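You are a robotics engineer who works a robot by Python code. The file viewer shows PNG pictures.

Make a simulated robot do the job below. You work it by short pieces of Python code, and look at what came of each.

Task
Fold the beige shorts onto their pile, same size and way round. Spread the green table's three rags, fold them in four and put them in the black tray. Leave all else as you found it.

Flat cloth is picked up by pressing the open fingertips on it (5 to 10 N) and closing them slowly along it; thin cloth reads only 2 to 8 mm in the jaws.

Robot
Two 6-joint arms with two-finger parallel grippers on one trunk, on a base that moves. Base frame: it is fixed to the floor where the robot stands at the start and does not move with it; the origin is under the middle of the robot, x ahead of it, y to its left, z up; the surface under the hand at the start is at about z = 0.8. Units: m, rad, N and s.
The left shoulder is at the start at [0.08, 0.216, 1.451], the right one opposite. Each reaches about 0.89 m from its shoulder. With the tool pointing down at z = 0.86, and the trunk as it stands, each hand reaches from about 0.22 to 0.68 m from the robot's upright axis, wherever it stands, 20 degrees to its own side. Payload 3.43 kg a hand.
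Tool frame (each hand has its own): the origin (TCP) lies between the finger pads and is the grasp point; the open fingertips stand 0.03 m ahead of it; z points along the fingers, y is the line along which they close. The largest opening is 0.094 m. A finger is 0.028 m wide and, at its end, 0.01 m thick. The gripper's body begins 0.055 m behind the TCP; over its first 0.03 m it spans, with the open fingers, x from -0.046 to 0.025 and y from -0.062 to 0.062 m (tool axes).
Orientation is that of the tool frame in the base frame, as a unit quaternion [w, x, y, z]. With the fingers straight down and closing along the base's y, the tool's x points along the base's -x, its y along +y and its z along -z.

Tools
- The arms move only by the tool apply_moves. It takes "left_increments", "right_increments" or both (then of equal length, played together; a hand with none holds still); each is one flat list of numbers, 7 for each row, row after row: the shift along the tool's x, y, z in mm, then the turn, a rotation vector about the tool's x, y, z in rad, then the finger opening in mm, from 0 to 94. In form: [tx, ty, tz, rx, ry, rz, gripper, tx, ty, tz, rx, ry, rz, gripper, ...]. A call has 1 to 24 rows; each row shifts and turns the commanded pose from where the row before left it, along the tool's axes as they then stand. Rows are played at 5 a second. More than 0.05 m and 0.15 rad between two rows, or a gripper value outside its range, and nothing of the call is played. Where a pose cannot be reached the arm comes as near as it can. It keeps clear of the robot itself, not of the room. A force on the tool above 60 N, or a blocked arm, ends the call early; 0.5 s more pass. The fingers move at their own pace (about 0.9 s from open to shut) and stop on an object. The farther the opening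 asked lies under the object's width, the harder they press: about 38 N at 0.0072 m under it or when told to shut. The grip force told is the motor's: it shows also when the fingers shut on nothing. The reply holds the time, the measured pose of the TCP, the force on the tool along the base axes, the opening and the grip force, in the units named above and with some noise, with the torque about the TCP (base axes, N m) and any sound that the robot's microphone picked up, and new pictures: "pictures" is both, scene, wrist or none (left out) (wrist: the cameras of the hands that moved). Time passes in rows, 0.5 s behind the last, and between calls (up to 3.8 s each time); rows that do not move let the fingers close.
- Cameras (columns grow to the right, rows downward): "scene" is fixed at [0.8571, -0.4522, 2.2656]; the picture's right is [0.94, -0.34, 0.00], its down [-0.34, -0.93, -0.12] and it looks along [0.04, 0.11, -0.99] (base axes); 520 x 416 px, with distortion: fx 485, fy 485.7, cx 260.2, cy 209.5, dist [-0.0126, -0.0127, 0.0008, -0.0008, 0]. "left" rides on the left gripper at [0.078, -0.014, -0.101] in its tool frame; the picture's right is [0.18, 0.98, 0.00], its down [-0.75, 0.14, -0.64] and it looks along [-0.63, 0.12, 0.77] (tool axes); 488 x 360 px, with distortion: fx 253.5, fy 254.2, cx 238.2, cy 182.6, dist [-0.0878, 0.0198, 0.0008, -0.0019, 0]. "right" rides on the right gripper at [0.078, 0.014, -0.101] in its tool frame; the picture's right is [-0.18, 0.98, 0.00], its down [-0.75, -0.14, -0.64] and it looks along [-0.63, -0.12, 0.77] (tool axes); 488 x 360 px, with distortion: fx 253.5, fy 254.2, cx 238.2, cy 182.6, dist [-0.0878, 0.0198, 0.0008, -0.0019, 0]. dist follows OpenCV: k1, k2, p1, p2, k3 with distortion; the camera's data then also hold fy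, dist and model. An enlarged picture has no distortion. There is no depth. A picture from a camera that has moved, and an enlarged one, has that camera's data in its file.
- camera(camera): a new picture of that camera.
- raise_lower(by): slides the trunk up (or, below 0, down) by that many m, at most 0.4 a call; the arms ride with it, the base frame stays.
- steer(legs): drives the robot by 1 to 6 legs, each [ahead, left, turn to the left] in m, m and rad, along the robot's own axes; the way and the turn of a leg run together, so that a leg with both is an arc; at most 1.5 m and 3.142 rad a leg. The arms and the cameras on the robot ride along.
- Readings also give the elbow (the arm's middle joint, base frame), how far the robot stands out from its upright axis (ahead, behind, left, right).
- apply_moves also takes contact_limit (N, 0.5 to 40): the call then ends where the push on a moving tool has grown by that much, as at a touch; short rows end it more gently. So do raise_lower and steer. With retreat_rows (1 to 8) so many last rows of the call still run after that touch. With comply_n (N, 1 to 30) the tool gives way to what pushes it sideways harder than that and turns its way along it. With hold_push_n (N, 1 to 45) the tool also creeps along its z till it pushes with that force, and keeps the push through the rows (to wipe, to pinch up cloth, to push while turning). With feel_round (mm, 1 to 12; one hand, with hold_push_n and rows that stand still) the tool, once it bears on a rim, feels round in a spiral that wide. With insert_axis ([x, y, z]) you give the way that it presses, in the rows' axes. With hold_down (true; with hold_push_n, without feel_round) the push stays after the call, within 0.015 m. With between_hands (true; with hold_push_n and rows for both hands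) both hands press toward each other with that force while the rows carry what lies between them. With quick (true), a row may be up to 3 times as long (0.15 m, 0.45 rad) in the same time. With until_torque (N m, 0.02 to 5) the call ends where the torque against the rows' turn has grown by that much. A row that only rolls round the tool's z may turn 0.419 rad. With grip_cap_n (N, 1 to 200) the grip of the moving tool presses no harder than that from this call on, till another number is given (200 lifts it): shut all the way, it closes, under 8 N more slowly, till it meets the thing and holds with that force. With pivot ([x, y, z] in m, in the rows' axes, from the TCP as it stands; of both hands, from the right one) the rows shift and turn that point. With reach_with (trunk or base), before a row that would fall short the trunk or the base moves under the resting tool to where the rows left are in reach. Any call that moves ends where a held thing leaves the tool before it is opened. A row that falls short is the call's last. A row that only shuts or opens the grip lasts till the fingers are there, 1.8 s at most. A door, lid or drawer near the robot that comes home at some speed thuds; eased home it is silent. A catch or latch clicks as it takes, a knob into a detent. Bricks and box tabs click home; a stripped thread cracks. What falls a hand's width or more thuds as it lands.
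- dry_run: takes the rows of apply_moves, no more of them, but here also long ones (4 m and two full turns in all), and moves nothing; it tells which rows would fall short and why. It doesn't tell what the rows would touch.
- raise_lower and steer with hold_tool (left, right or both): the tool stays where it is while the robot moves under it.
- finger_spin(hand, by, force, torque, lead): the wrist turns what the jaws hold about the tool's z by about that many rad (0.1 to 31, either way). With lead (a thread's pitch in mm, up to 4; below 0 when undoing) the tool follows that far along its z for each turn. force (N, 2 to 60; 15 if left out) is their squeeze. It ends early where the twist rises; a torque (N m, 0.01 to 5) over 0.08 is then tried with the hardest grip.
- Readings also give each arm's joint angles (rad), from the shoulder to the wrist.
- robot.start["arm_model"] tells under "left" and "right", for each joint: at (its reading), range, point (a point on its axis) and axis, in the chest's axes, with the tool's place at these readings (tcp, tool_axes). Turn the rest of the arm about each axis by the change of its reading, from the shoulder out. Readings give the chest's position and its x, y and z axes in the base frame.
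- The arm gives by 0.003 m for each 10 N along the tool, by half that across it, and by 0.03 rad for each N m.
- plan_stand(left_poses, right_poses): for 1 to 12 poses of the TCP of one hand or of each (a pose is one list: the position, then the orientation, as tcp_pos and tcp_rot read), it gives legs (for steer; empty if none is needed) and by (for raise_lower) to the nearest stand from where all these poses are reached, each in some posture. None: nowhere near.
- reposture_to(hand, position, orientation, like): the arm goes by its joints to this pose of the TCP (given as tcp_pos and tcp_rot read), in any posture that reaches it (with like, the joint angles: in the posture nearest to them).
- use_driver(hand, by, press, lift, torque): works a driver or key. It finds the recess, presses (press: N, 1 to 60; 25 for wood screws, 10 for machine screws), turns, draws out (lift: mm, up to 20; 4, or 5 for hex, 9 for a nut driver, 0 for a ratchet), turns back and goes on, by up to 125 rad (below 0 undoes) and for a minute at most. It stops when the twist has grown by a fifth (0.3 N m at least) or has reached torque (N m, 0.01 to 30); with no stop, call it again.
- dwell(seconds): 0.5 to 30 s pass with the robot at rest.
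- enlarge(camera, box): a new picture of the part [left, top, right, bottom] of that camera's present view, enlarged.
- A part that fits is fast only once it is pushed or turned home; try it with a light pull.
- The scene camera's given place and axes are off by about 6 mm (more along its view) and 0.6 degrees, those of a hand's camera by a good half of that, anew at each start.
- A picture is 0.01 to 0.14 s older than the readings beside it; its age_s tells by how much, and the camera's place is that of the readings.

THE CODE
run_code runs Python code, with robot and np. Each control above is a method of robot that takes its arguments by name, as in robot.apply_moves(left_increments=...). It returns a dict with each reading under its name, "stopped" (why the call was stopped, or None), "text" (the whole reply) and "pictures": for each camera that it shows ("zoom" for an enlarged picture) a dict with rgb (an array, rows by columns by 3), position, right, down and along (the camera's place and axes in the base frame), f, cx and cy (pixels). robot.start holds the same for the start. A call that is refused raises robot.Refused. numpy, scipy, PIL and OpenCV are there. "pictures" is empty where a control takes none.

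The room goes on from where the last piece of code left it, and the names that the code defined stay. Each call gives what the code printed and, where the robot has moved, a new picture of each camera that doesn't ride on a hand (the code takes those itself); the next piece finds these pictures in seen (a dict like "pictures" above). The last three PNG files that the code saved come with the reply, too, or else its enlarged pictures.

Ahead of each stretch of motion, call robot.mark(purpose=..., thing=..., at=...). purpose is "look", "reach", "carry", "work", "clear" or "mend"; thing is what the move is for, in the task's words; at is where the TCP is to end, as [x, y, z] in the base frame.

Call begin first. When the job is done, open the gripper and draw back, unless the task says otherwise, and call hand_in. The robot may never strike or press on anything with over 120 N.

Request:
begin()

```text
The code runs in /workdir/runs/start0.
time_s: 0.0
left_tcp_pos: [0.5281, -0.0617, 1.039]
left_tcp_rot: [0.0, 0.0, 1.0, 0.0]
left_ft_force: [0.0, 0.0, 0.0]
left_ft_torque: [0.0, 0.0, 0.0]
left_gripper_width: 0.094
left_finger_force: 0.0
left_joint angles: [-0.555, 0.541, 0.0, 1.415, 0.0, -1.957, 0.553]
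left_elbow: [0.266, 0.101, 1.159]
right_tcp_pos: [0.3546, -0.4923, 0.9858]
right_tcp_rot: [0.0, 0.0, 1.0, 0.0]
right_ft_force: [0.0, 0.0, 0.0]
right_ft_torque: [0.0, 0.0, 0.0]
right_gripper_width: 0.094
right_finger_force: 0.0
right_joint angles: [0.789, 0.131, 0.0, 1.857, 0.0, -1.988, -0.789]
right_elbow: [0.139, -0.275, 1.096]
trunk travel left (down, up): [-0.782, 0.058]
robot x, y, heading: [0.0028, -0.0051, 0.001]
stands out: [0.58, 0.33, 0.31, 0.55]
chest position: [0.0003, -0.0002, 1.4505]
chest axes: [[1.0, 0.0, -0.0002], [0.0, 1.0, 0.0001], [0.0002, -0.0001, 1.0]]
at 0 s; pictures: scene
```

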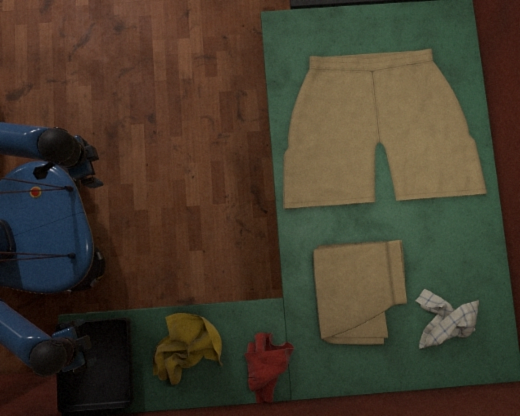

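```python
import json, cv2
from PIL import Image
for k,v in robot.start.items():
    if k not in('pictures',): print(k, v if k!='text' else '')
p=robot.start['pictures']['scene']
print({k:v for k,v in p.items() if k!='rgb'})
def save(p,name,s=1):
    im=Image.fromarray(p['rgb']); 
    if s!=1: im=im.resize((int(im.width*s),int(im.height*s)),Image.LANCZOS)
    im.save(name)
l=robot.camera(camera='left'); r=robot.camera(camera='right')
save(l['pictures']['left'],'l.png',2);save(r['pictures']['right'],'r.png',2)
z=robot.enlarge(camera='scene',box=[0,0,520,416]); print(z['text']); print(z['pictures']['zoom']['rgb'].shape)
save(z['pictures']['zoom'],'z.png')
```

```text
stopped None
text 
time_s 0.0
left_tcp_pos [0.5281, -0.0617, 1.039]
left_tcp_rot [0.0, 0.0, 1.0, 0.0]
left_ft_force [0.0, 0.0, 0.0]
left_ft_torque [0.0, 0.0, 0.0]
left_gripper_width 0.094
left_finger_force 0.0
left_joint angles [-0.555, 0.541, 0.0, 1.415, 0.0, -1.957, 0.553]
left_elbow [0.266, 0.101, 1.159]
right_tcp_pos [0.3546, -0.4923, 0.9858]
right_tcp_rot [0.0, 0.0, 1.0, 0.0]
right_ft_force [0.0, 0.0, 0.0]
right_ft_torque [0.0, 0.0, 0.0]
right_gripper_width 0.094
right_finger_force 0.0
right_joint angles [0.789, 0.131, 0.0, 1.857, 0.0, -1.988, -0.789]
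right_elbow [0.139, -0.275, 1.096]
trunk travel left (down, up) [-0.782, 0.058]
robot x, y, heading [0.0028, -0.0051, 0.001]
stands out [0.58, 0.33, 0.31, 0.55]
chest position [0.0003, -0.0002, 1.4505]
chest axes [[1.0, 0.0, -0.0002], [0.0, 1.0, 0.0001], [0.0002, -0.0001, 1.0]]
arm_model {'left': {'at': [-0.55432, 0.54158, 0.0, 1.41476, -0.00035, -1.95617, 0.55344], 'range': [[-1.8675, 1.8675], [-1.15192, 2.16421], [0.0, 0.0], [0.03491, 2.56563], [-2.86234, 2.86234], [-2.00713, 2.00713], [-3.00197, 3.00197]], 'point': [[0.0797, 0.2158, 0.1021], [0.0797, 0.2158, 0.0002], [0.1274, 0.1863, -0.093], [0.2656, 0.1007, -0.2912], [0.3575, 0.0439, -0.2873], [0.5276, -0.0615, -0.2061], [0.5276, -0.0614, -0.2761]], 'axis': [[-0.0002, 0.0001, 1.0], [-0.5263, -0.8503, 0.0], [0.0, 0.0, 0.0], [-0.5263, -0.8503, 0.0], [-0.7878, 0.4877, -0.3762], [-0.5262, -0.8503, -0.0003], [-0.0004, -0.0001, 1.0]], 'slides': [False, False, False, False, False, False, False], 'tcp': [0.5277, -0.0614, -0.4111], 'tool_axes': [[-1.0, 0.0007, -0.0004], [0.0007, 1.0, 0.0001], [0.0004, 0.0001, -1.0]]}, 'right': {'at': [0.78941, 0.13177, 0.0, 1.85651, 0.0, -1.98828, -0.78906], 'range': [[-1.8675, 1.8675], [-1.15192, 2.16421], [0.0, 0.0], [0.03491, 2.56563], [-2.86234, 2.86234], [-2.00713, 2.00713], [-3.00197, 3.00197]], 'point': [[0.0797, -0.2155, 0.1021], [0.0797, -0.2155, 0.0003], [0.0898, -0.2256, -0.1075], [0.1391, -0.2753, -0.3542], [0.2151, -0.3519, -0.3468], [0.3541, -0.4921, -0.2592], [0.3541, -0.4921, -0.3292]], 'axis': [[0.0002, -0.0001, -1.0], [-0.71, -0.7042, -0.0001], [0.0, 0.0, 0.0], [-0.71, -0.7042, -0.0001], [0.6437, -0.649, 0.4056], [-0.71, -0.7042, -0.0001], [0.0002, 0.0, -1.0]], 'slides': [False, False, False, False, False, False, False], 'tcp': [0.3541, -0.4921, -0.4642], 'tool_axes': [[-1.0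, 0.0004, -0.0002], [0.0004, 1.0, 0.0], [0.0002, 0.0, -1.0]]}}
{'position': array([ 0.8571, -0.4522,  2.2656]), 'right': array([ 0.9399, -0.3415,  0.    ]), 'down': array([-0.3393, -0.9336, -0.1156]), 'along': array([ 0.0395,  0.1087, -0.9933]), 'f': 485.0, 'cx': 260.2, 'cy': 209.5, 'fy': 485.7, 'dist': array([-0.0126, -0.0127,  0.0008, -0.0008,  0.    ]), 'model': 'radial', 'age_s': 0.072}
0.99 times; it has an f, cx and cy of its own
(417, 520, 3)
at 0 s; pictures: l.png, r.png, z.png
```

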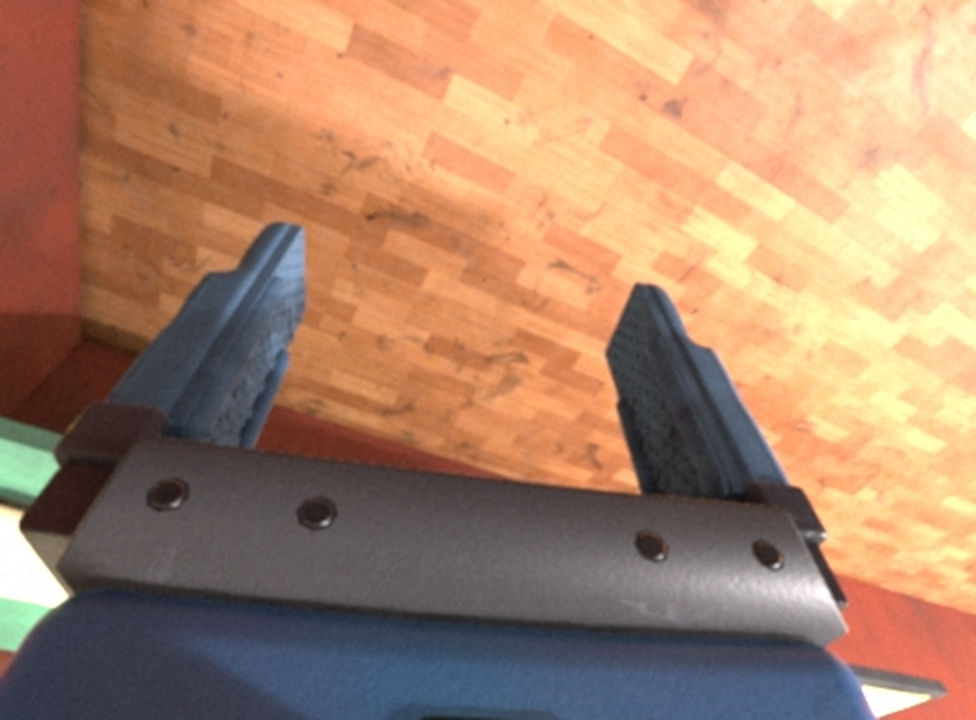

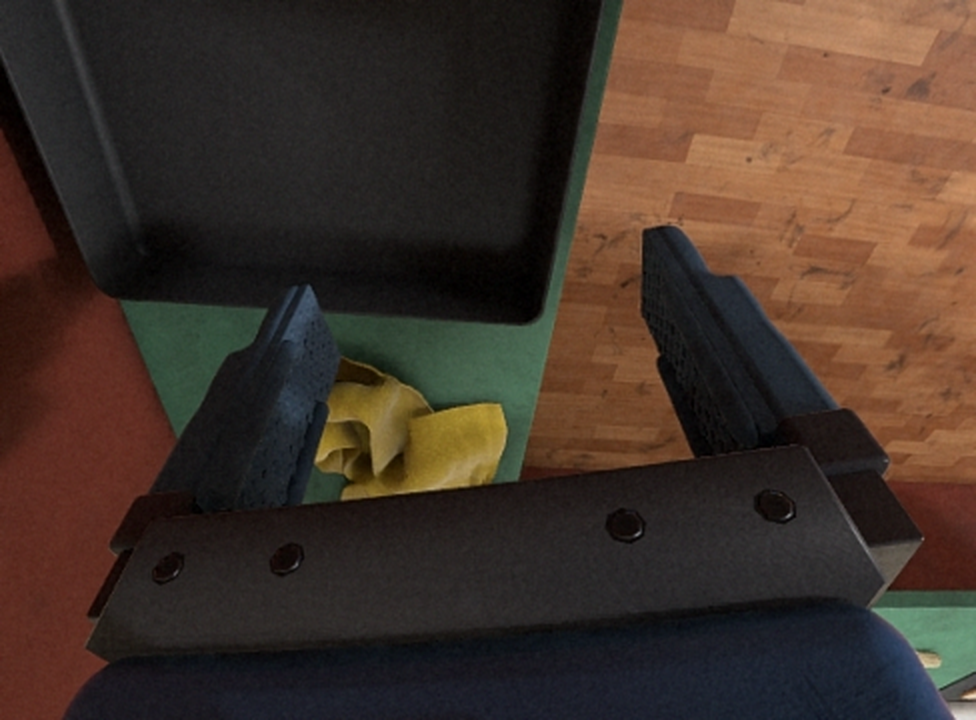

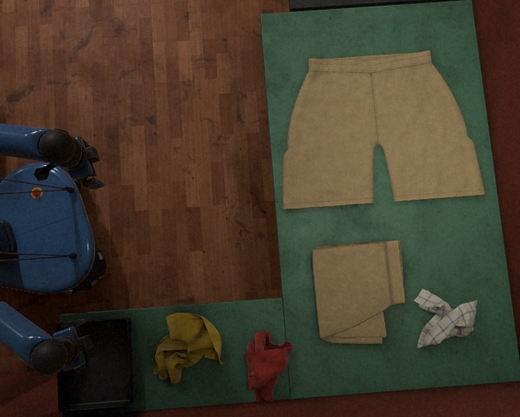

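```python
def zoom(box,name,cam='scene',gain=1.5,s=1.6):
    z=robot.enlarge(camera=cam,box=box)['pictures']['zoom']
    im=np.clip(z['rgb'].astype(float)*gain,0,255).astype(np.uint8)
    im=Image.fromarray(im); im=im.resize((int(im.width*s),int(im.height*s)),Image.LANCZOS); im.save(name)
    return z
z1=zoom([300,225,425,360],'a.png',s=2); print(z1['rgb'].shape,{k:v for k,v in z1.items() if k!='rgb'})
z2=zoom([265,20,505,230],'b.png',s=2)
z3=zoom([40,280,310,416],'c.png',s=2)
```

```text
(417, 520, 3) {'position': array([ 0.8571, -0.4522,  2.2656]), 'right': array([ 0.9399, -0.3415,  0.    ]), 'down': array([-0.3393, -0.9336, -0.1156]), 'along': array([ 0.0395,  0.1087, -0.9933]), 'f': 1497.1, 'cx': -56.9, 'cy': -47.9, 'age_s': 0.072}
at 0 s; pictures: a.png, b.png, c.png
```

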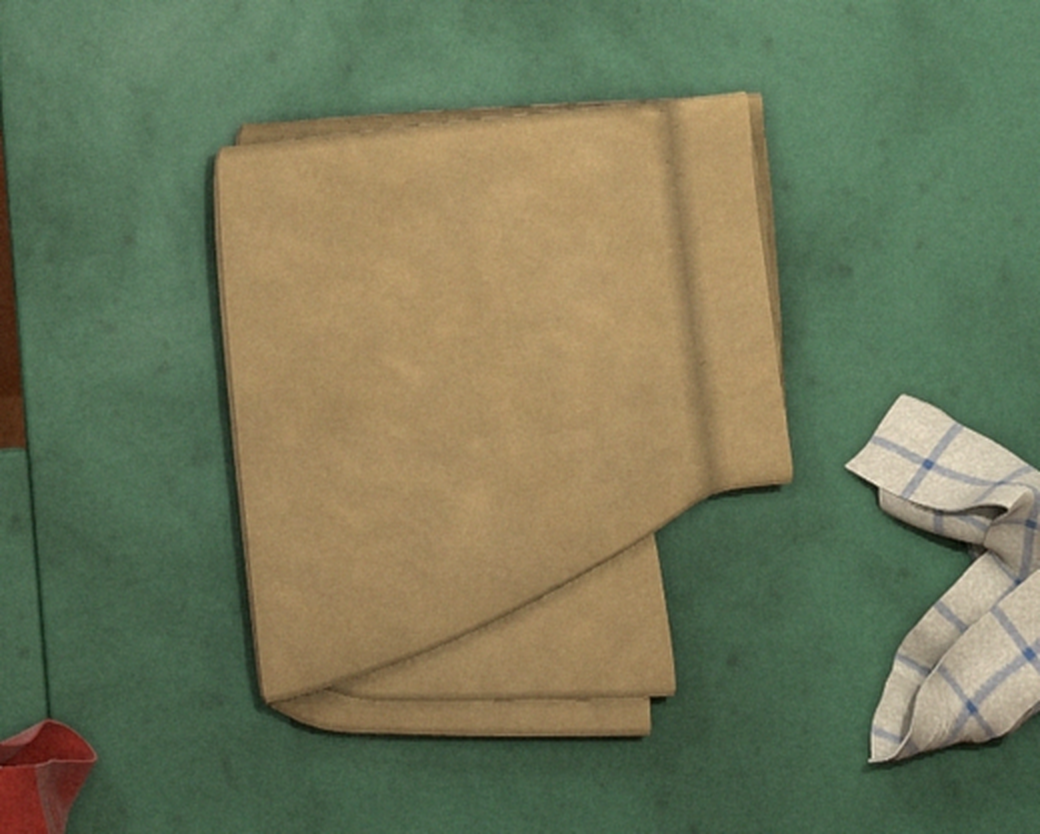

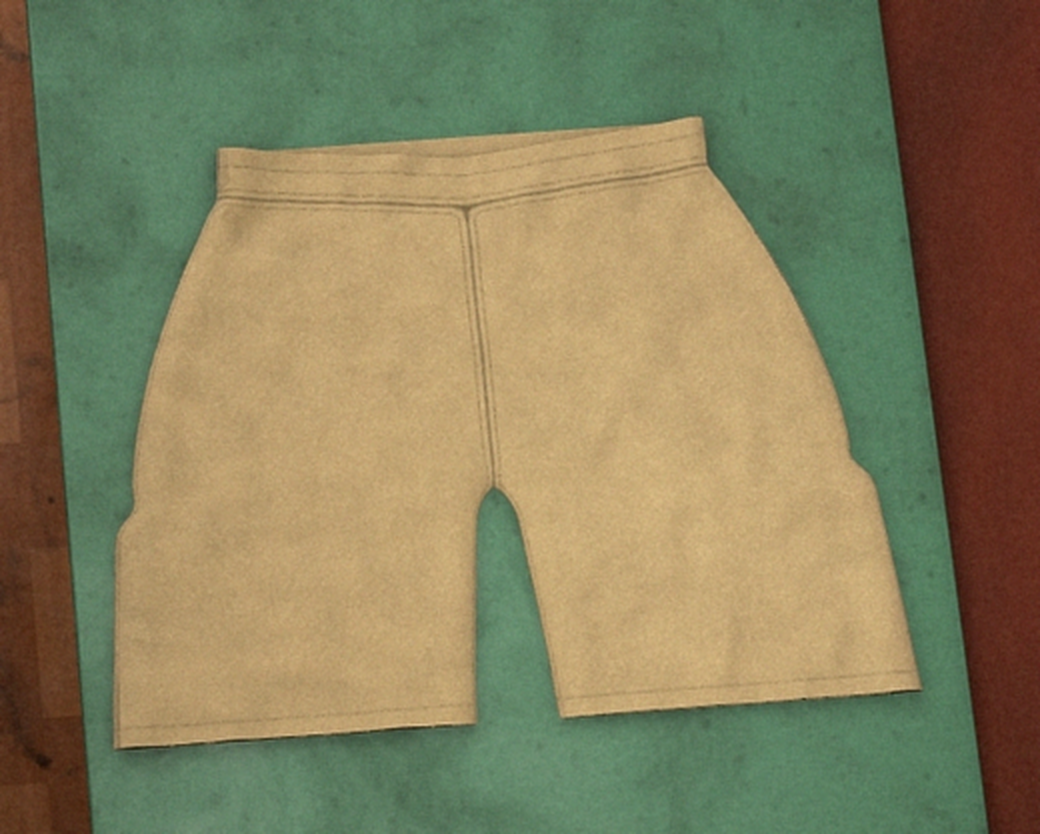

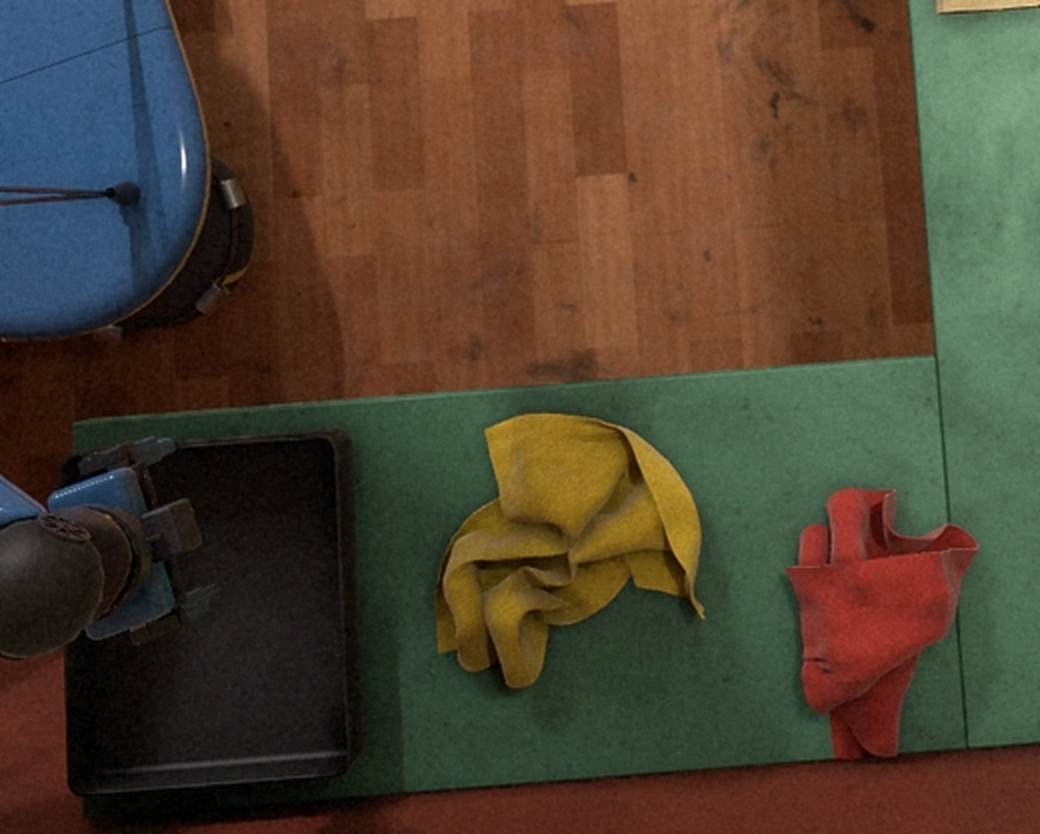

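```python
from scipy.spatial.transform import Rotation as Rot
def Rcam(p): return np.array([p['right'],p['down'],p['along']]).T
def Kd(p):
    K=np.array([[p['f'],0,p['cx']],[0,p.get('fy',p['f']),p['cy']],[0,0,1.]]); d=np.array(p.get('dist',np.zeros(5)),float); return K,d
def ray(p,uv):
    K,d=Kd(p); n=cv2.undistortPoints(np.array(uv,float).reshape(-1,1,2),K,d).reshape(-1,2)
    v=np.c_[n,np.ones(len(n))]@Rcam(p).T
    return v/np.linalg.norm(v,axis=1,keepdims=True)
def onz(p,uv,z):
    v=ray(p,uv); o=np.array(p['position']); t=(z-o[2])/v[:,2]
    return (o+v*t[:,None]).squeeze()
def proj(p,P):
    P=np.array(P,float).reshape(-1,3); c=(P-np.array(p['position']))@Rcam(p)
    K,d=Kd(p); x=c[:,0]/c[:,2]; y=c[:,1]/c[:,2]; r2=x*x+y*y
    k=1+d[0]*r2+d[1]*r2**2+d[4]*r2**3
    xd=x*k+2*d[2]*x*y+d[3]*(r2+2*x*x); yd=y*k+d[2]*(r2+2*y*y)+2*d[3]*x*y
    out=np.c_[K[0,0]*xd+K[0,2],K[1,1]*yd+K[1,2]]
    out[(c[:,2]<=0)|(r2>2.2)]=-1e4
    return out
def tri(p1,uv1,p2,uv2):
    a=ray(p1,uv1)[0];b=ray(p2,uv2)[0];o1=np.array(p1['position']);o2=np.array(p2['position'])
    t=np.linalg.lstsq(np.c_[a,-b],o2-o1,rcond=None)[0]; A=o1+a*t[0];B=o2+b*t[1]
    return (A+B)/2,np.linalg.norm(A-B)
sc=robot.camera(camera='scene')['pictures']['scene']
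pr=r['pictures']['right']
for nm,uv in dict(tl=(261,11),tr=(474,0),inner=(283,298),br=(519,381),bl=(289.5,399.5),ext_tl=(59,314),ext_bl=(62,415)).items(): print(nm,onz(sc,uv,0.8))
# yellow rag corners
print(tri(z3,(486/2,429/2),pr,(500/2,404/2)))
print(tri(z3,(348/2,435/2),pr,(537/2,321/2)))
print(tri(z3,(350/2,768/2),pr,(105/2,296/2)))
print(onz(pr,[(622/2,2/2),(575/2,235/2),(521/2,478/2),(122/2,305/2),(176/2,435/2)],0.8))
print(onz(z3,[(78/2,421/2),(500/2,388/2),(933/2,355/2),(300/2,804/2),(967/2,748/2)],0.8))
```

```text
tl [1.1365138  0.30852346 0.8       ]
tr [1.79772702 0.11216538 0.8       ]
inner [ 0.88873144 -0.56416884  0.8       ]
br [ 1.45874966 -1.02881997  0.8       ]
bl [ 0.80570372 -0.84414812  0.8       ]
ext_tl [ 0.2463877  -0.38099866  0.8       ]
ext_bl [ 0.16783371 -0.65995439  0.8       ]
(array([ 0.54433726, -0.50415451,  0.81069801]), np.float64(0.013759799873004153))
(array([ 0.45228103, -0.47021049,  0.83986285]), np.float64(0.010157864846549966))
(array([ 0.38012973, -0.69570984,  0.86124097]), np.float64(0.013478381711790739))
[[ 0.30340276 -0.4128315   0.8       ]
 [ 0.42124581 -0.44455888  0.8       ]
 [ 0.65070666 -0.50803708  0.8       ]
 [ 0.41280321 -0.75551607  0.8       ]
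 [ 0.54107353 -0.79206861  0.8       ]]
[[ 0.24776675 -0.38402583  0.8       ]
 [ 0.56282443 -0.47175892  0.8       ]
 [ 0.88719098 -0.5627661   0.8       ]
 [ 0.32121211 -0.71334316  0.8       ]
 [ 0.80954782 -0.84739033  0.8       ]]
at 0 s; pictures: none, as the robot has not moved
```

```python
TH=np.arctan2(-0.5627661+0.38402583,0.88719098-0.24776675); print(np.degrees(TH), np.degrees(np.arctan2(0.30852+0.56417,1.13651-0.88873))-90)
TH=np.radians(-15.75)
O=np.array([0.888,-0.5635,0]); U=np.array([np.cos(TH),np.sin(TH),0]); V=np.array([-np.sin(TH),np.cos(TH),0]); Z=np.array([0,0,1.])
RT=np.c_[U,V,Z]
def W(u,v=None,z=None):
    a=np.array(u,float) if v is None else np.array([u,v,z],float)
    return O+a@RT.T
def T(P): return (np.array(P,float)-O)@RT
ZT=0.8
def rect(p,u0,u1,v0,v1,z=None,ppm=1500,name=None,gain=1.4,grid=0.05,marks=()):
    z=ZT if z is None else z
    w=int((u1-u0)*ppm);h=int((v1-v0)*ppm)
    uu,vv=np.meshgrid(u0+(np.arange(w)+.5)/ppm, v1-(np.arange(h)+.5)/ppm)
    P=W(np.c_[uu.ravel(),vv.ravel(),np.full(uu.size,z)])
    m=proj(p,P).reshape(h,w,2).astype(np.float32)
    im=cv2.remap(p['rgb'],m[...,0],m[...,1],cv2.INTER_CUBIC)
    raw=im.copy()
    im=np.clip(im.astype(float)*gain,0,255).astype(np.uint8)
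    if grid:
        ov=im.copy()
        for u in np.arange(np.ceil(u0/grid)*grid,u1,grid):
            x=int((u-u0)*ppm); cv2.line(ov,(x,0),(x,h),(255,255,255),1)
        for v in np.arange(np.ceil(v0/grid)*grid,v1,grid):
            y=int((v1-v)*ppm); cv2.line(ov,(0,y),(w,y),(255,255,255),1)
        im=cv2.addWeighted(im,0.78,ov,0.22,0)
        for u in np.arange(np.ceil(u0/grid)*grid,u1,grid):
            cv2.putText(im,'%.2f'%u,(int((u-u0)*ppm)-14,12),0,0.38,(255,255,0),1,cv2.LINE_AA)
        for v in np.arange(np.ceil(v0/grid)*grid,v1,grid):
            cv2.putText(im,'%.2f'%v,(1,int((v1-v)*ppm)+4),0,0.38,(0,255,255),1,cv2.LINE_AA)
    for mk in marks:
        cv2.drawMarker(im,(int((mk[0]-u0)*ppm),int((v1-mk[1])*ppm)),(255,0,255),cv2.MARKER_CROSS,12,1)
    if name: Image.fromarray(im).save(name)
    return raw
rect(sc,-0.75,0.75,-0.35,0.95,ppm=750,name='a.png',grid=0.1)
pl=l['pictures']['left']
print('floor/wall',T(onz(pl,[(40,170),(40,30),(140,203),(240,236),(425,290),(486,310)],0)))
print('robot',T([0,0,0]))
print(T(onz(pr,[(265,234),(480,241)],0)))
zoom([0,120,200,360],'b.png',cam='left',gain=1)
zoom([0,100,130,310],'c.png',cam='scene',gain=1.6,s=2);
```

```text
-15.617439610172648 -15.850660529130081
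floor/wall [[ 0.73028038 -0.31750881  0.        ]
 [-0.0697333  -0.31484429  0.        ]
 [ 0.72818354  0.28599723  0.        ]
 [ 0.73821524  1.00138271  0.        ]
 [ 0.71757847  3.05530582  0.        ]
 [ 0.7481848   4.27026035  0.        ]]
robot [-1.00761694  0.30130441  0.        ]
[[0.72688943 0.21452278 0.        ]
 [0.7018536  1.8844307  0.        ]]
at 0 s; pictures: a.png, b.png, c.png
```

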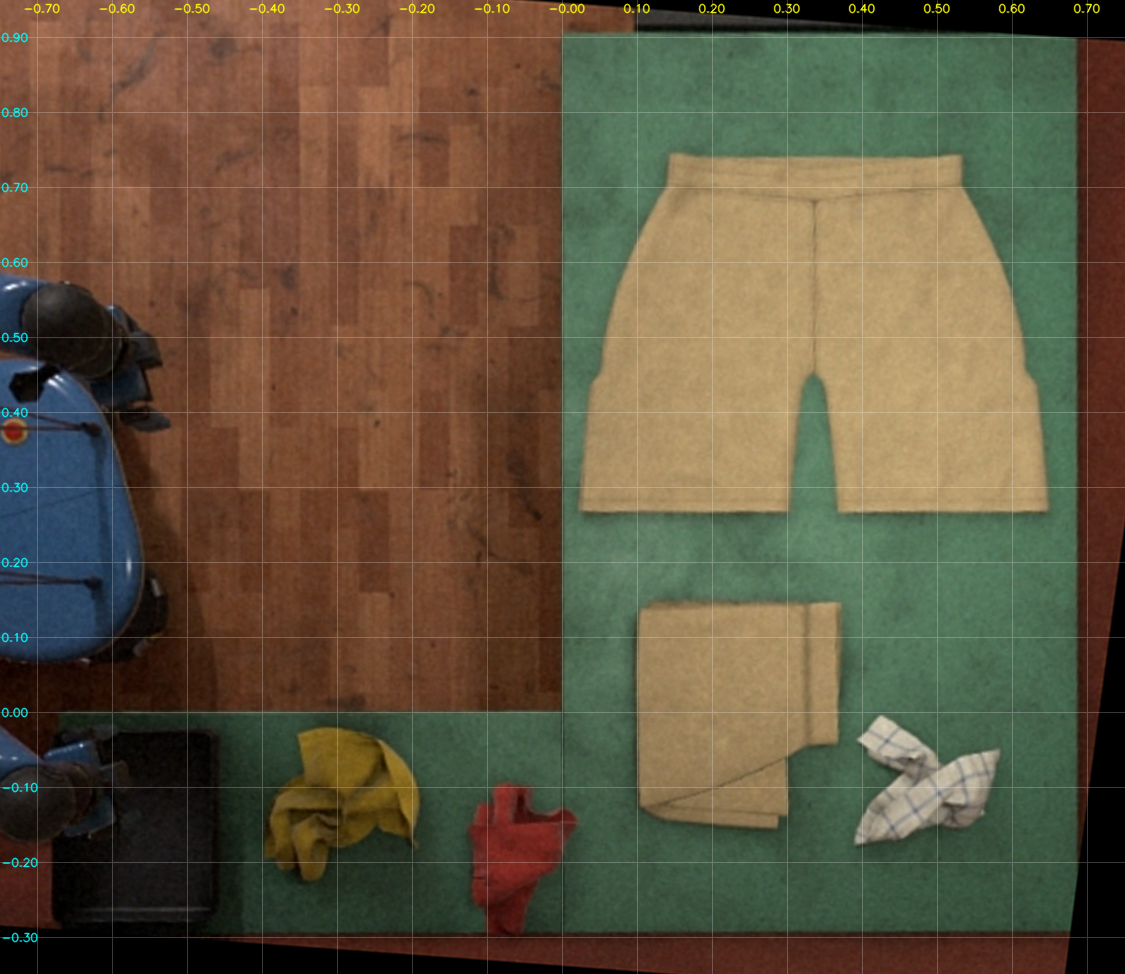

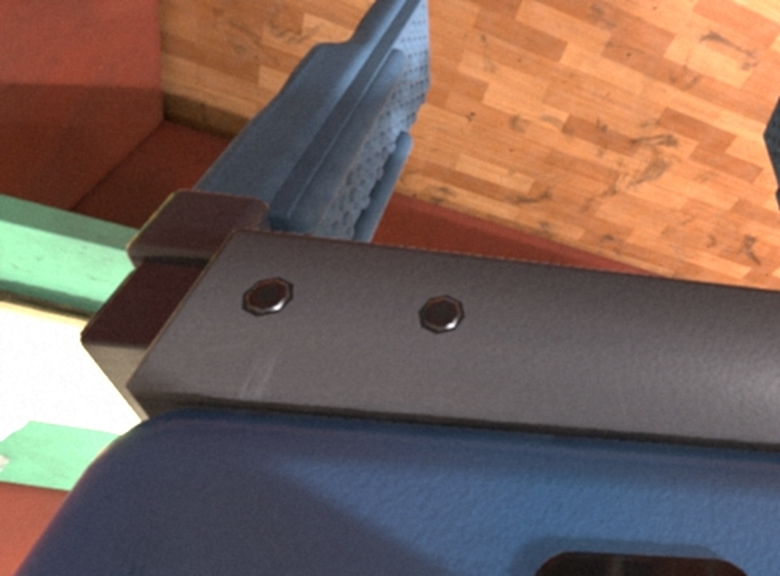

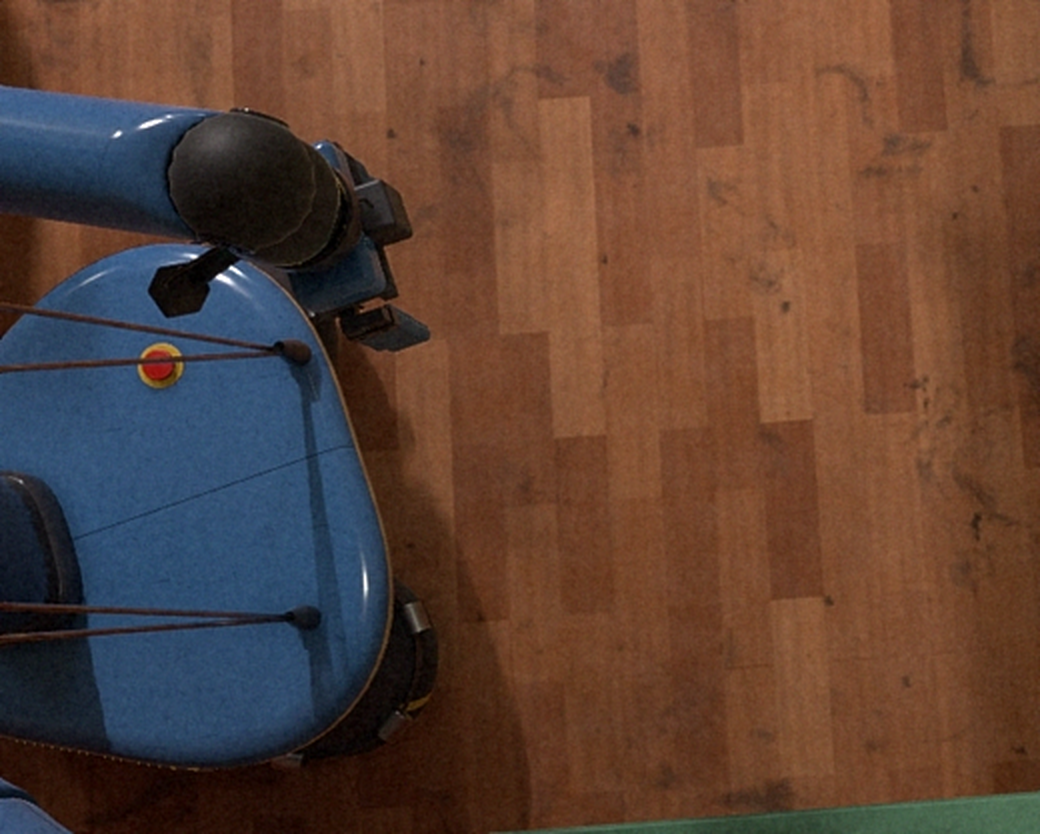

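```python
zb=robot.enlarge(camera='scene',box=[0,100,130,310])['pictures']['zoom']
for z in (0.0,0.1,0.2,0.3,0.4,0.5):
    print(z)
    print(np.round(onz(zb,np.array([(352,447),(75,538),(291,351),(303,618),(160,245),(220,767),(438,650),(80,590),(30,475)])/2,z)[:,:2],3).tolist())
# rods: plane through camera; give x,y at heights
for nm,uv in dict(La=(0,307),Lb=(0,367),Ra=(0,606),Rb=(0,639)).items():
    print(nm,[np.round(onz(zb,np.array(uv)/2,z),3).tolist() for z in (0.4,0.6,0.8,1.0)])
zoom([0,90,100,330],'c.png',cam='scene',gain=2.2,s=2);
rect(z1,0.05,0.45,-0.2,0.2,z=0.82,ppm=2200,name='a.png')
rect(z2,-0.02,0.70,0.22,0.8,z=0.8,ppm=1500,name='b.png',gain=1.2);
```

```text
0.0
[[0.162, 0.067], [-0.178, 0.075], [0.128, 0.201], [0.047, -0.107], [0.019, 0.378], [-0.096, -0.239], [0.184, -0.196], [-0.19, 0.014], [-0.207, 0.165]]
0.1
[[0.193, 0.044], [-0.132, 0.052], [0.161, 0.173], [0.083, -0.122], [0.056, 0.342], [-0.054, -0.248], [0.214, -0.208], [-0.144, -0.006], [-0.16, 0.138]]
0.2
[[0.223, 0.021], [-0.086, 0.029], [0.193, 0.144], [0.118, -0.137], [0.093, 0.305], [-0.011, -0.257], [0.244, -0.219], [-0.097, -0.027], [-0.113, 0.11]]
0.3
[[0.254, -0.002], [-0.041, 0.005], [0.225, 0.115], [0.154, -0.152], [0.13, 0.268], [0.031, -0.267], [0.273, -0.23], [-0.051, -0.047], [-0.066, 0.083]]
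0.4
[[0.285, -0.025], [0.005, -0.018], [0.257, 0.086], [0.19, -0.168], [0.167, 0.232], [0.073, -0.276], [0.303, -0.241], [-0.005, -0.068], [-0.019, 0.056]]
0.5
[[0.315, -0.048], [0.051, -0.041], [0.289, 0.057], [0.226, -0.183], [0.204, 0.195], [0.115, -0.286], [0.333, -0.253], [0.041, -0.089], [0.028, 0.029]]
La [[0.001, 0.226, 0.4], [0.092, 0.153, 0.6], [0.184, 0.08, 0.8], [0.276, 0.008, 1.0]]
Lb [[-0.016, 0.168, 0.4], [0.077, 0.102, 0.6], [0.171, 0.035, 0.8], [0.265, -0.031, 1.0]]
Ra [[-0.082, -0.056, 0.4], [0.019, -0.099, 0.6], [0.119, -0.141, 0.8], [0.22, -0.184, 1.0]]
Rb [[-0.091, -0.087, 0.4], [0.011, -0.126, 0.6], [0.112, -0.165, 0.8], [0.214, -0.204, 1.0]]
at 0 s; pictures: c.png, a.png, b.png
```

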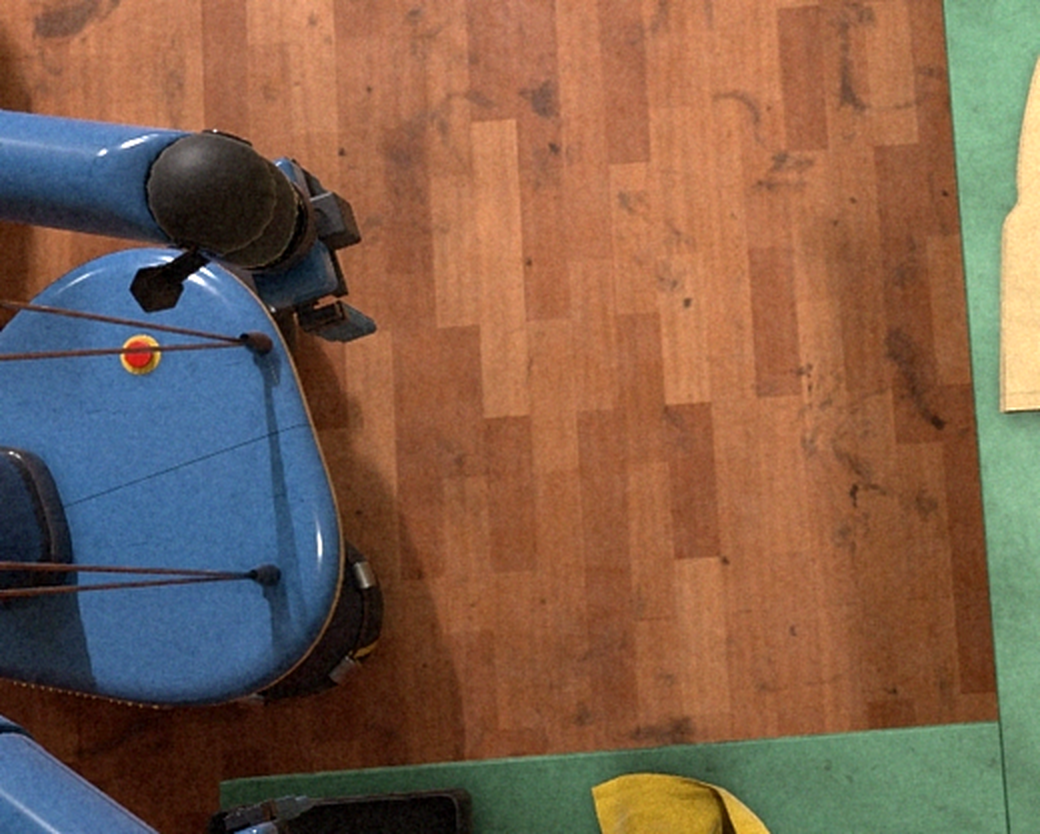

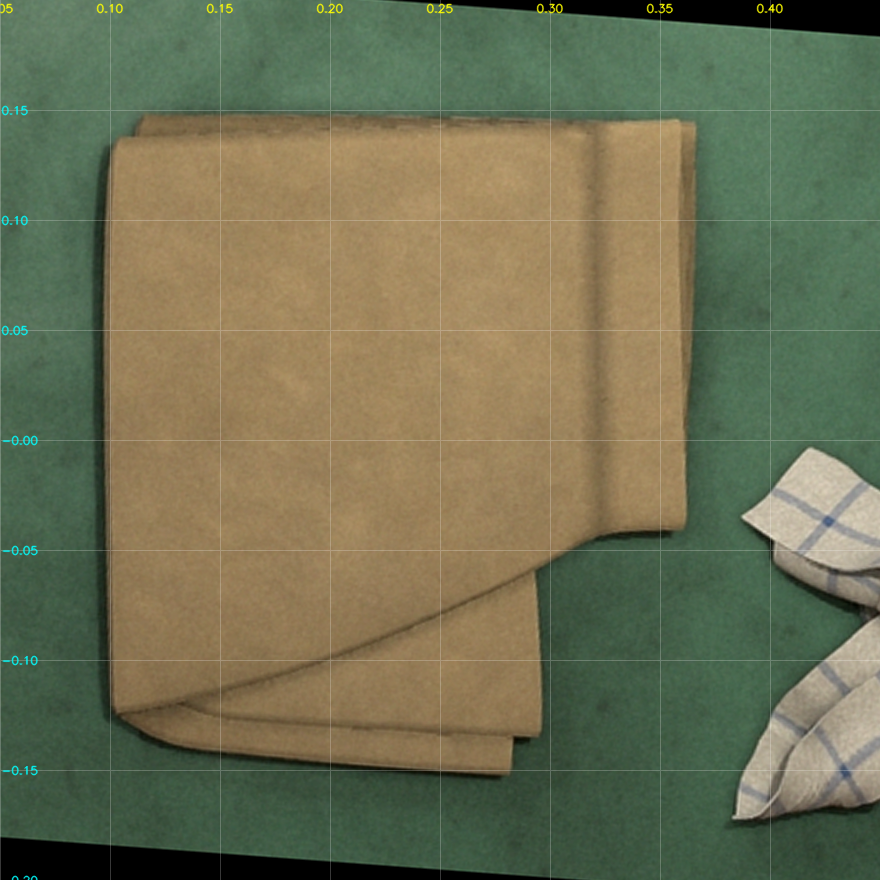

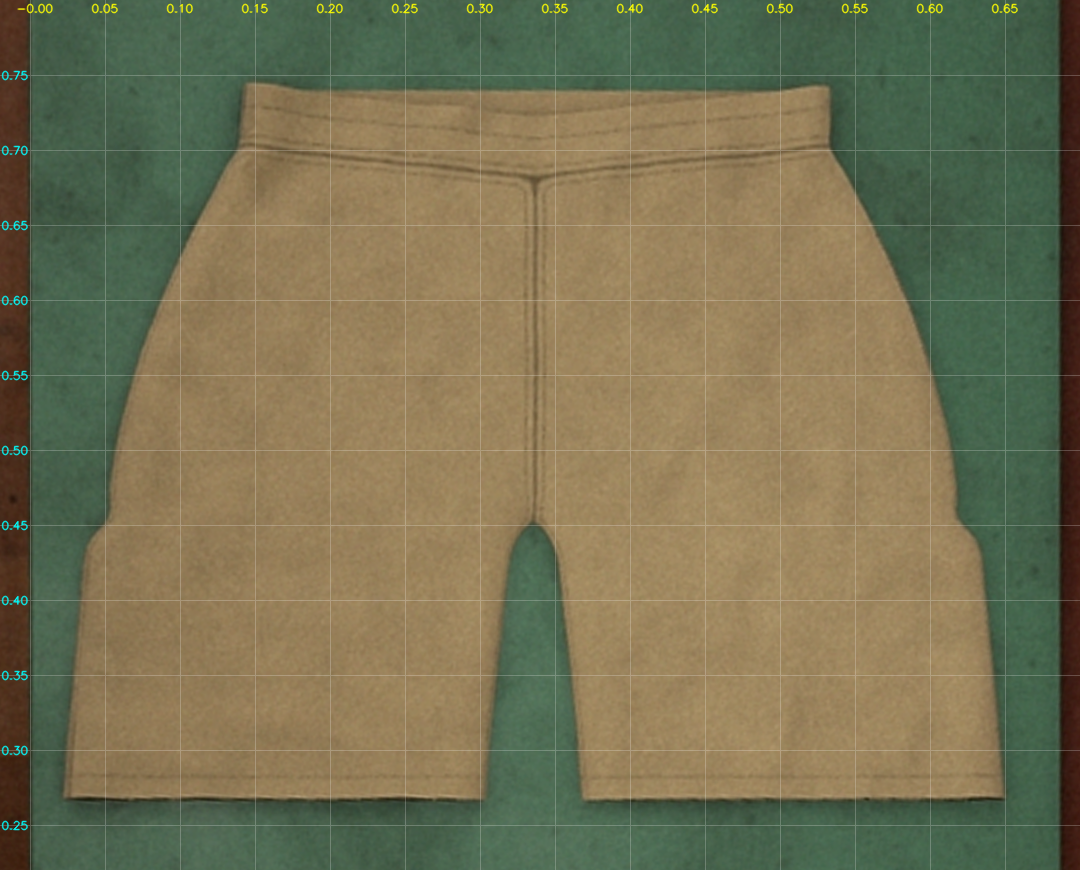

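```python
import time; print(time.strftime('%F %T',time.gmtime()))
from scipy.optimize import least_squares
AM=robot.start['arm_model']
def fk(h,q):
    m=AM[h]; Rm=np.eye(3); t=np.zeros(3); pts=[]
    for i in range(7):
        ax=np.array(m['axis'][i]); p=np.array(m['point'][i]); pts.append(Rm@p+t)
        if np.linalg.norm(ax)<.5: continue
        Ri=Rot.from_rotvec(ax/np.linalg.norm(ax)*(q[i]-m['at'][i])).as_matrix()
        t=t+Rm@(p-Ri@p); Rm=Rm@Ri
    return Rm@np.array(m['tcp'])+t, Rm@np.array(m['tool_axes']).T, pts
IDX=[0,1,3,4,5,6]
def ik(h,P,Rm,q0=None):
    m=AM[h]; q0=np.array(m['at'] if q0 is None else q0,float); rg=np.array(m['range'])[IDX]
    def f(x):
        q=np.zeros(7);q[IDX]=x;p,R_,_=fk(h,q)
        return np.r_[p-P,0.2*Rot.from_matrix(R_@Rm.T).as_rotvec()]
    s=least_squares(f,np.clip(q0[IDX],rg[:,0]+1e-3,rg[:,1]-1e-3),bounds=(rg[:,0],rg[:,1]),xtol=1e-6,ftol=1e-6,max_nfev=60)
    q=np.zeros(7);q[IDX]=s.x
    return q,np.linalg.norm(s.fun)
DOWN=np.diag([-1.,1,-1])
for zc in (1.45,1.35,1.25,1.15):
    for tilt in (0,15,30):
        Rm=Rot.from_euler('y',-tilt,degrees=True).as_matrix()@DOWN
        ok=[]
        q=None
        for x in np.arange(0.2,1.0,0.02):
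            tip=np.array([x,0.216,0.8-zc]); q,e=ik('left',tip-0.03*Rm[:,2],Rm,q)
            if e<0.001: ok.append(x)
        print(zc,tilt,np.round([min(ok),max(ok)],2))
zoom([270,0,420,40],'a.png',gain=2);
```

```text
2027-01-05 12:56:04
1.45 0 [0.2  0.62]
1.45 15 [0.2  0.66]
1.45 30 [0.2 0.7]
1.35 0 [0.2  0.68]
1.35 15 [0.2  0.74]
1.35 30 [0.2  0.78]
1.25 0 [0.58 0.72]
1.25 15 [0.3  0.78]
1.25 30 [0.3  0.82]
1.15 0 [0.68 0.74]
1.15 15 [0.62 0.8 ]
Traceback (most recent call last):
  File "code6", line 31, in <module>
    print(zc,tilt,np.round([min(ok),max(ok)],2))
                            ~~~^^^^
ValueError: min() iterable argument is empty
at 0 s; pictures: none, as the robot has not moved
```

```python
S=dict(robot.start)
LOG=[]
def upd(r):
    global S
    S.update({k:v for k,v in r.items() if k not in('pictures',)}); LOG.append({k:v for k,v in r.items() if k!='pictures'}); return r
def q2R(q): return Rot.from_quat([q[1],q[2],q[3],q[0]]).as_matrix()
def R2q(Rm):
    q=Rot.from_matrix(Rm).as_quat(); return [q[3],q[0],q[1],q[2]]
def basepose():
    x,y,h=S['robot x, y, heading']; t=T([x,y,0]); return t[0],t[1],np.degrees(h-TH)
def leg_to(u,v,hd,frm=None):
    x,y,h=S['robot x, y, heading'] if frm is None else frm
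    P=W(u,v,0); d=np.array([[np.cos(h),np.sin(h)],[-np.sin(h),np.cos(h)]])@(P[:2]-[x,y])
    th=(np.radians(hd)+TH-h+np.pi)%(2*np.pi)-np.pi
    if abs(th)>1e-4:
        A=np.array([[np.sin(th),-(1-np.cos(th))],[1-np.cos(th),np.sin(th)]])/th; d=np.linalg.solve(A,d)
    return [float(d[0]),float(d[1]),float(th)]
def status():
    print('t',S['time_s'],'stopped',S.get('stopped'),'base',np.round(basepose(),3),'chest z',S['chest position'][2])
    for h in('left','right'):
        Rm=RT.T@q2R(S[h+'_tcp_rot'])
        print(h,'tcp',np.round(T(S[h+'_tcp_pos']),4),'z',np.round(Rm[:,2],2),'y',np.round(Rm[:,1],2),'F',np.round(np.array(S[h+'_ft_force'])@RT,1),'w',S[h+'_gripper_width'],'gf',S[h+'_finger_force'],'q',np.round(S[h+'_joint angles'],2),'elb',np.round(T(S[h+'_elbow']),2))
def drive(u,v,hd,**k):
    r=upd(robot.steer(legs=[leg_to(u,v,hd)],**k)); return r
status()
robot.mark(purpose='reach',thing='beige shorts',at=W(0.18,0.5,1.04).tolist())
r=drive(-0.36,0.48,8); print(r['text']); status()
```

```text
t 0.0 stopped None base [-1.004  0.297 15.807] chest z 1.4505
left tcp [-0.4826  0.3853  1.039 ] z [ 0.  0. -1.] y [-0.27  0.96  0.  ] F [0. 0. 0.] w 0.094 gf 0.0 q [-0.56  0.54  0.    1.42  0.   -1.96  0.55] elb [-0.78  0.47  1.16]
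right tcp [-0.5327 -0.0763  0.9858] z [ 0.  0. -1.] y [-0.27  0.96  0.  ] F [0. 0. 0.] w 0.094 gf 0.0 q [ 0.79  0.13  0.    1.86  0.   -1.99 -0.79] elb [-0.8   0.07  1.1 ]
time_s: 6.1
left_tcp_pos: [1.1777, -0.1338, 1.0383]
left_tcp_rot: [-0.001, 0.07, 0.998, 0.0]
left_ft_force: [0.3, -0.4, 1.4]
left_ft_torque: [0.08, 0.05, 0.02]
left_gripper_width: 0.094
left_finger_force: 0.0
left_joint angles: [-0.555, 0.541, 0.0, 1.414, 0.0, -1.957, 0.553]
left_elbow: [0.9399, 0.064, 1.159]
right_tcp_pos: [0.9457, -0.5361, 0.9852]
right_tcp_rot: [-0.001, 0.07, 0.998, 0.0]
right_ft_force: [0.1, 1.3, 0.4]
right_ft_torque: [-0.31, 0.01, 0.16]
right_gripper_width: 0.094
right_finger_force: 0.1
right_joint angles: [0.789, 0.131, 0.0, 1.855, 0.0, -1.988, -0.789]
right_elbow: [0.762, -0.291, 1.096]
trunk travel left (down, up): [-0.782, 0.058]
robot x, y, heading: [0.6646, -0.0014, -0.14]
stands out: [0.58, 0.36, 0.31, 0.56]
chest position: [0.664, 0.0004, 1.4505]
chest axes: [[0.9903, -0.1392, -0.0012], [0.1392, 0.9903, 0.0003], [0.0012, -0.0005, 1.0]]
t 6.1 stopped None base [-0.368  0.48   7.729] chest z 1.4505
left tcp [0.1622 0.4922 1.0383] z [-0. -0. -1.] y [-0.13  0.99 -0.  ] F [ 0.4 -0.3  1.4] w 0.094 gf 0.0 q [-0.56  0.54  0.    1.41  0.   -1.96  0.55] elb [-0.12  0.62  1.16]
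right tcp [0.0481 0.042  0.9852] z [-0. -0. -1.] y [-0.13  0.99 -0.  ] F [-0.3  1.3  0.4] w 0.094 gf 0.1 q [ 0.79  0.13  0.    1.86  0.   -1.99 -0.79] elb [-0.2   0.23  1.1 ]
at 6 s; pictures: scene
```

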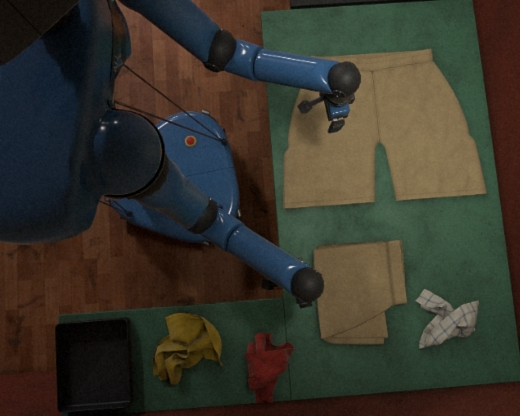

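```python
def cam(c): return robot.camera(camera=c)['pictures'][c]
pl1=cam('left');pr1=cam('right')
save(pl1,'l.png',2);save(pr1,'r.png',2)
zb2=zoom([60,20,300,260],'c.png',gain=2.2,s=2)
```

```text
at 6 s; pictures: l.png, r.png, c.png
```

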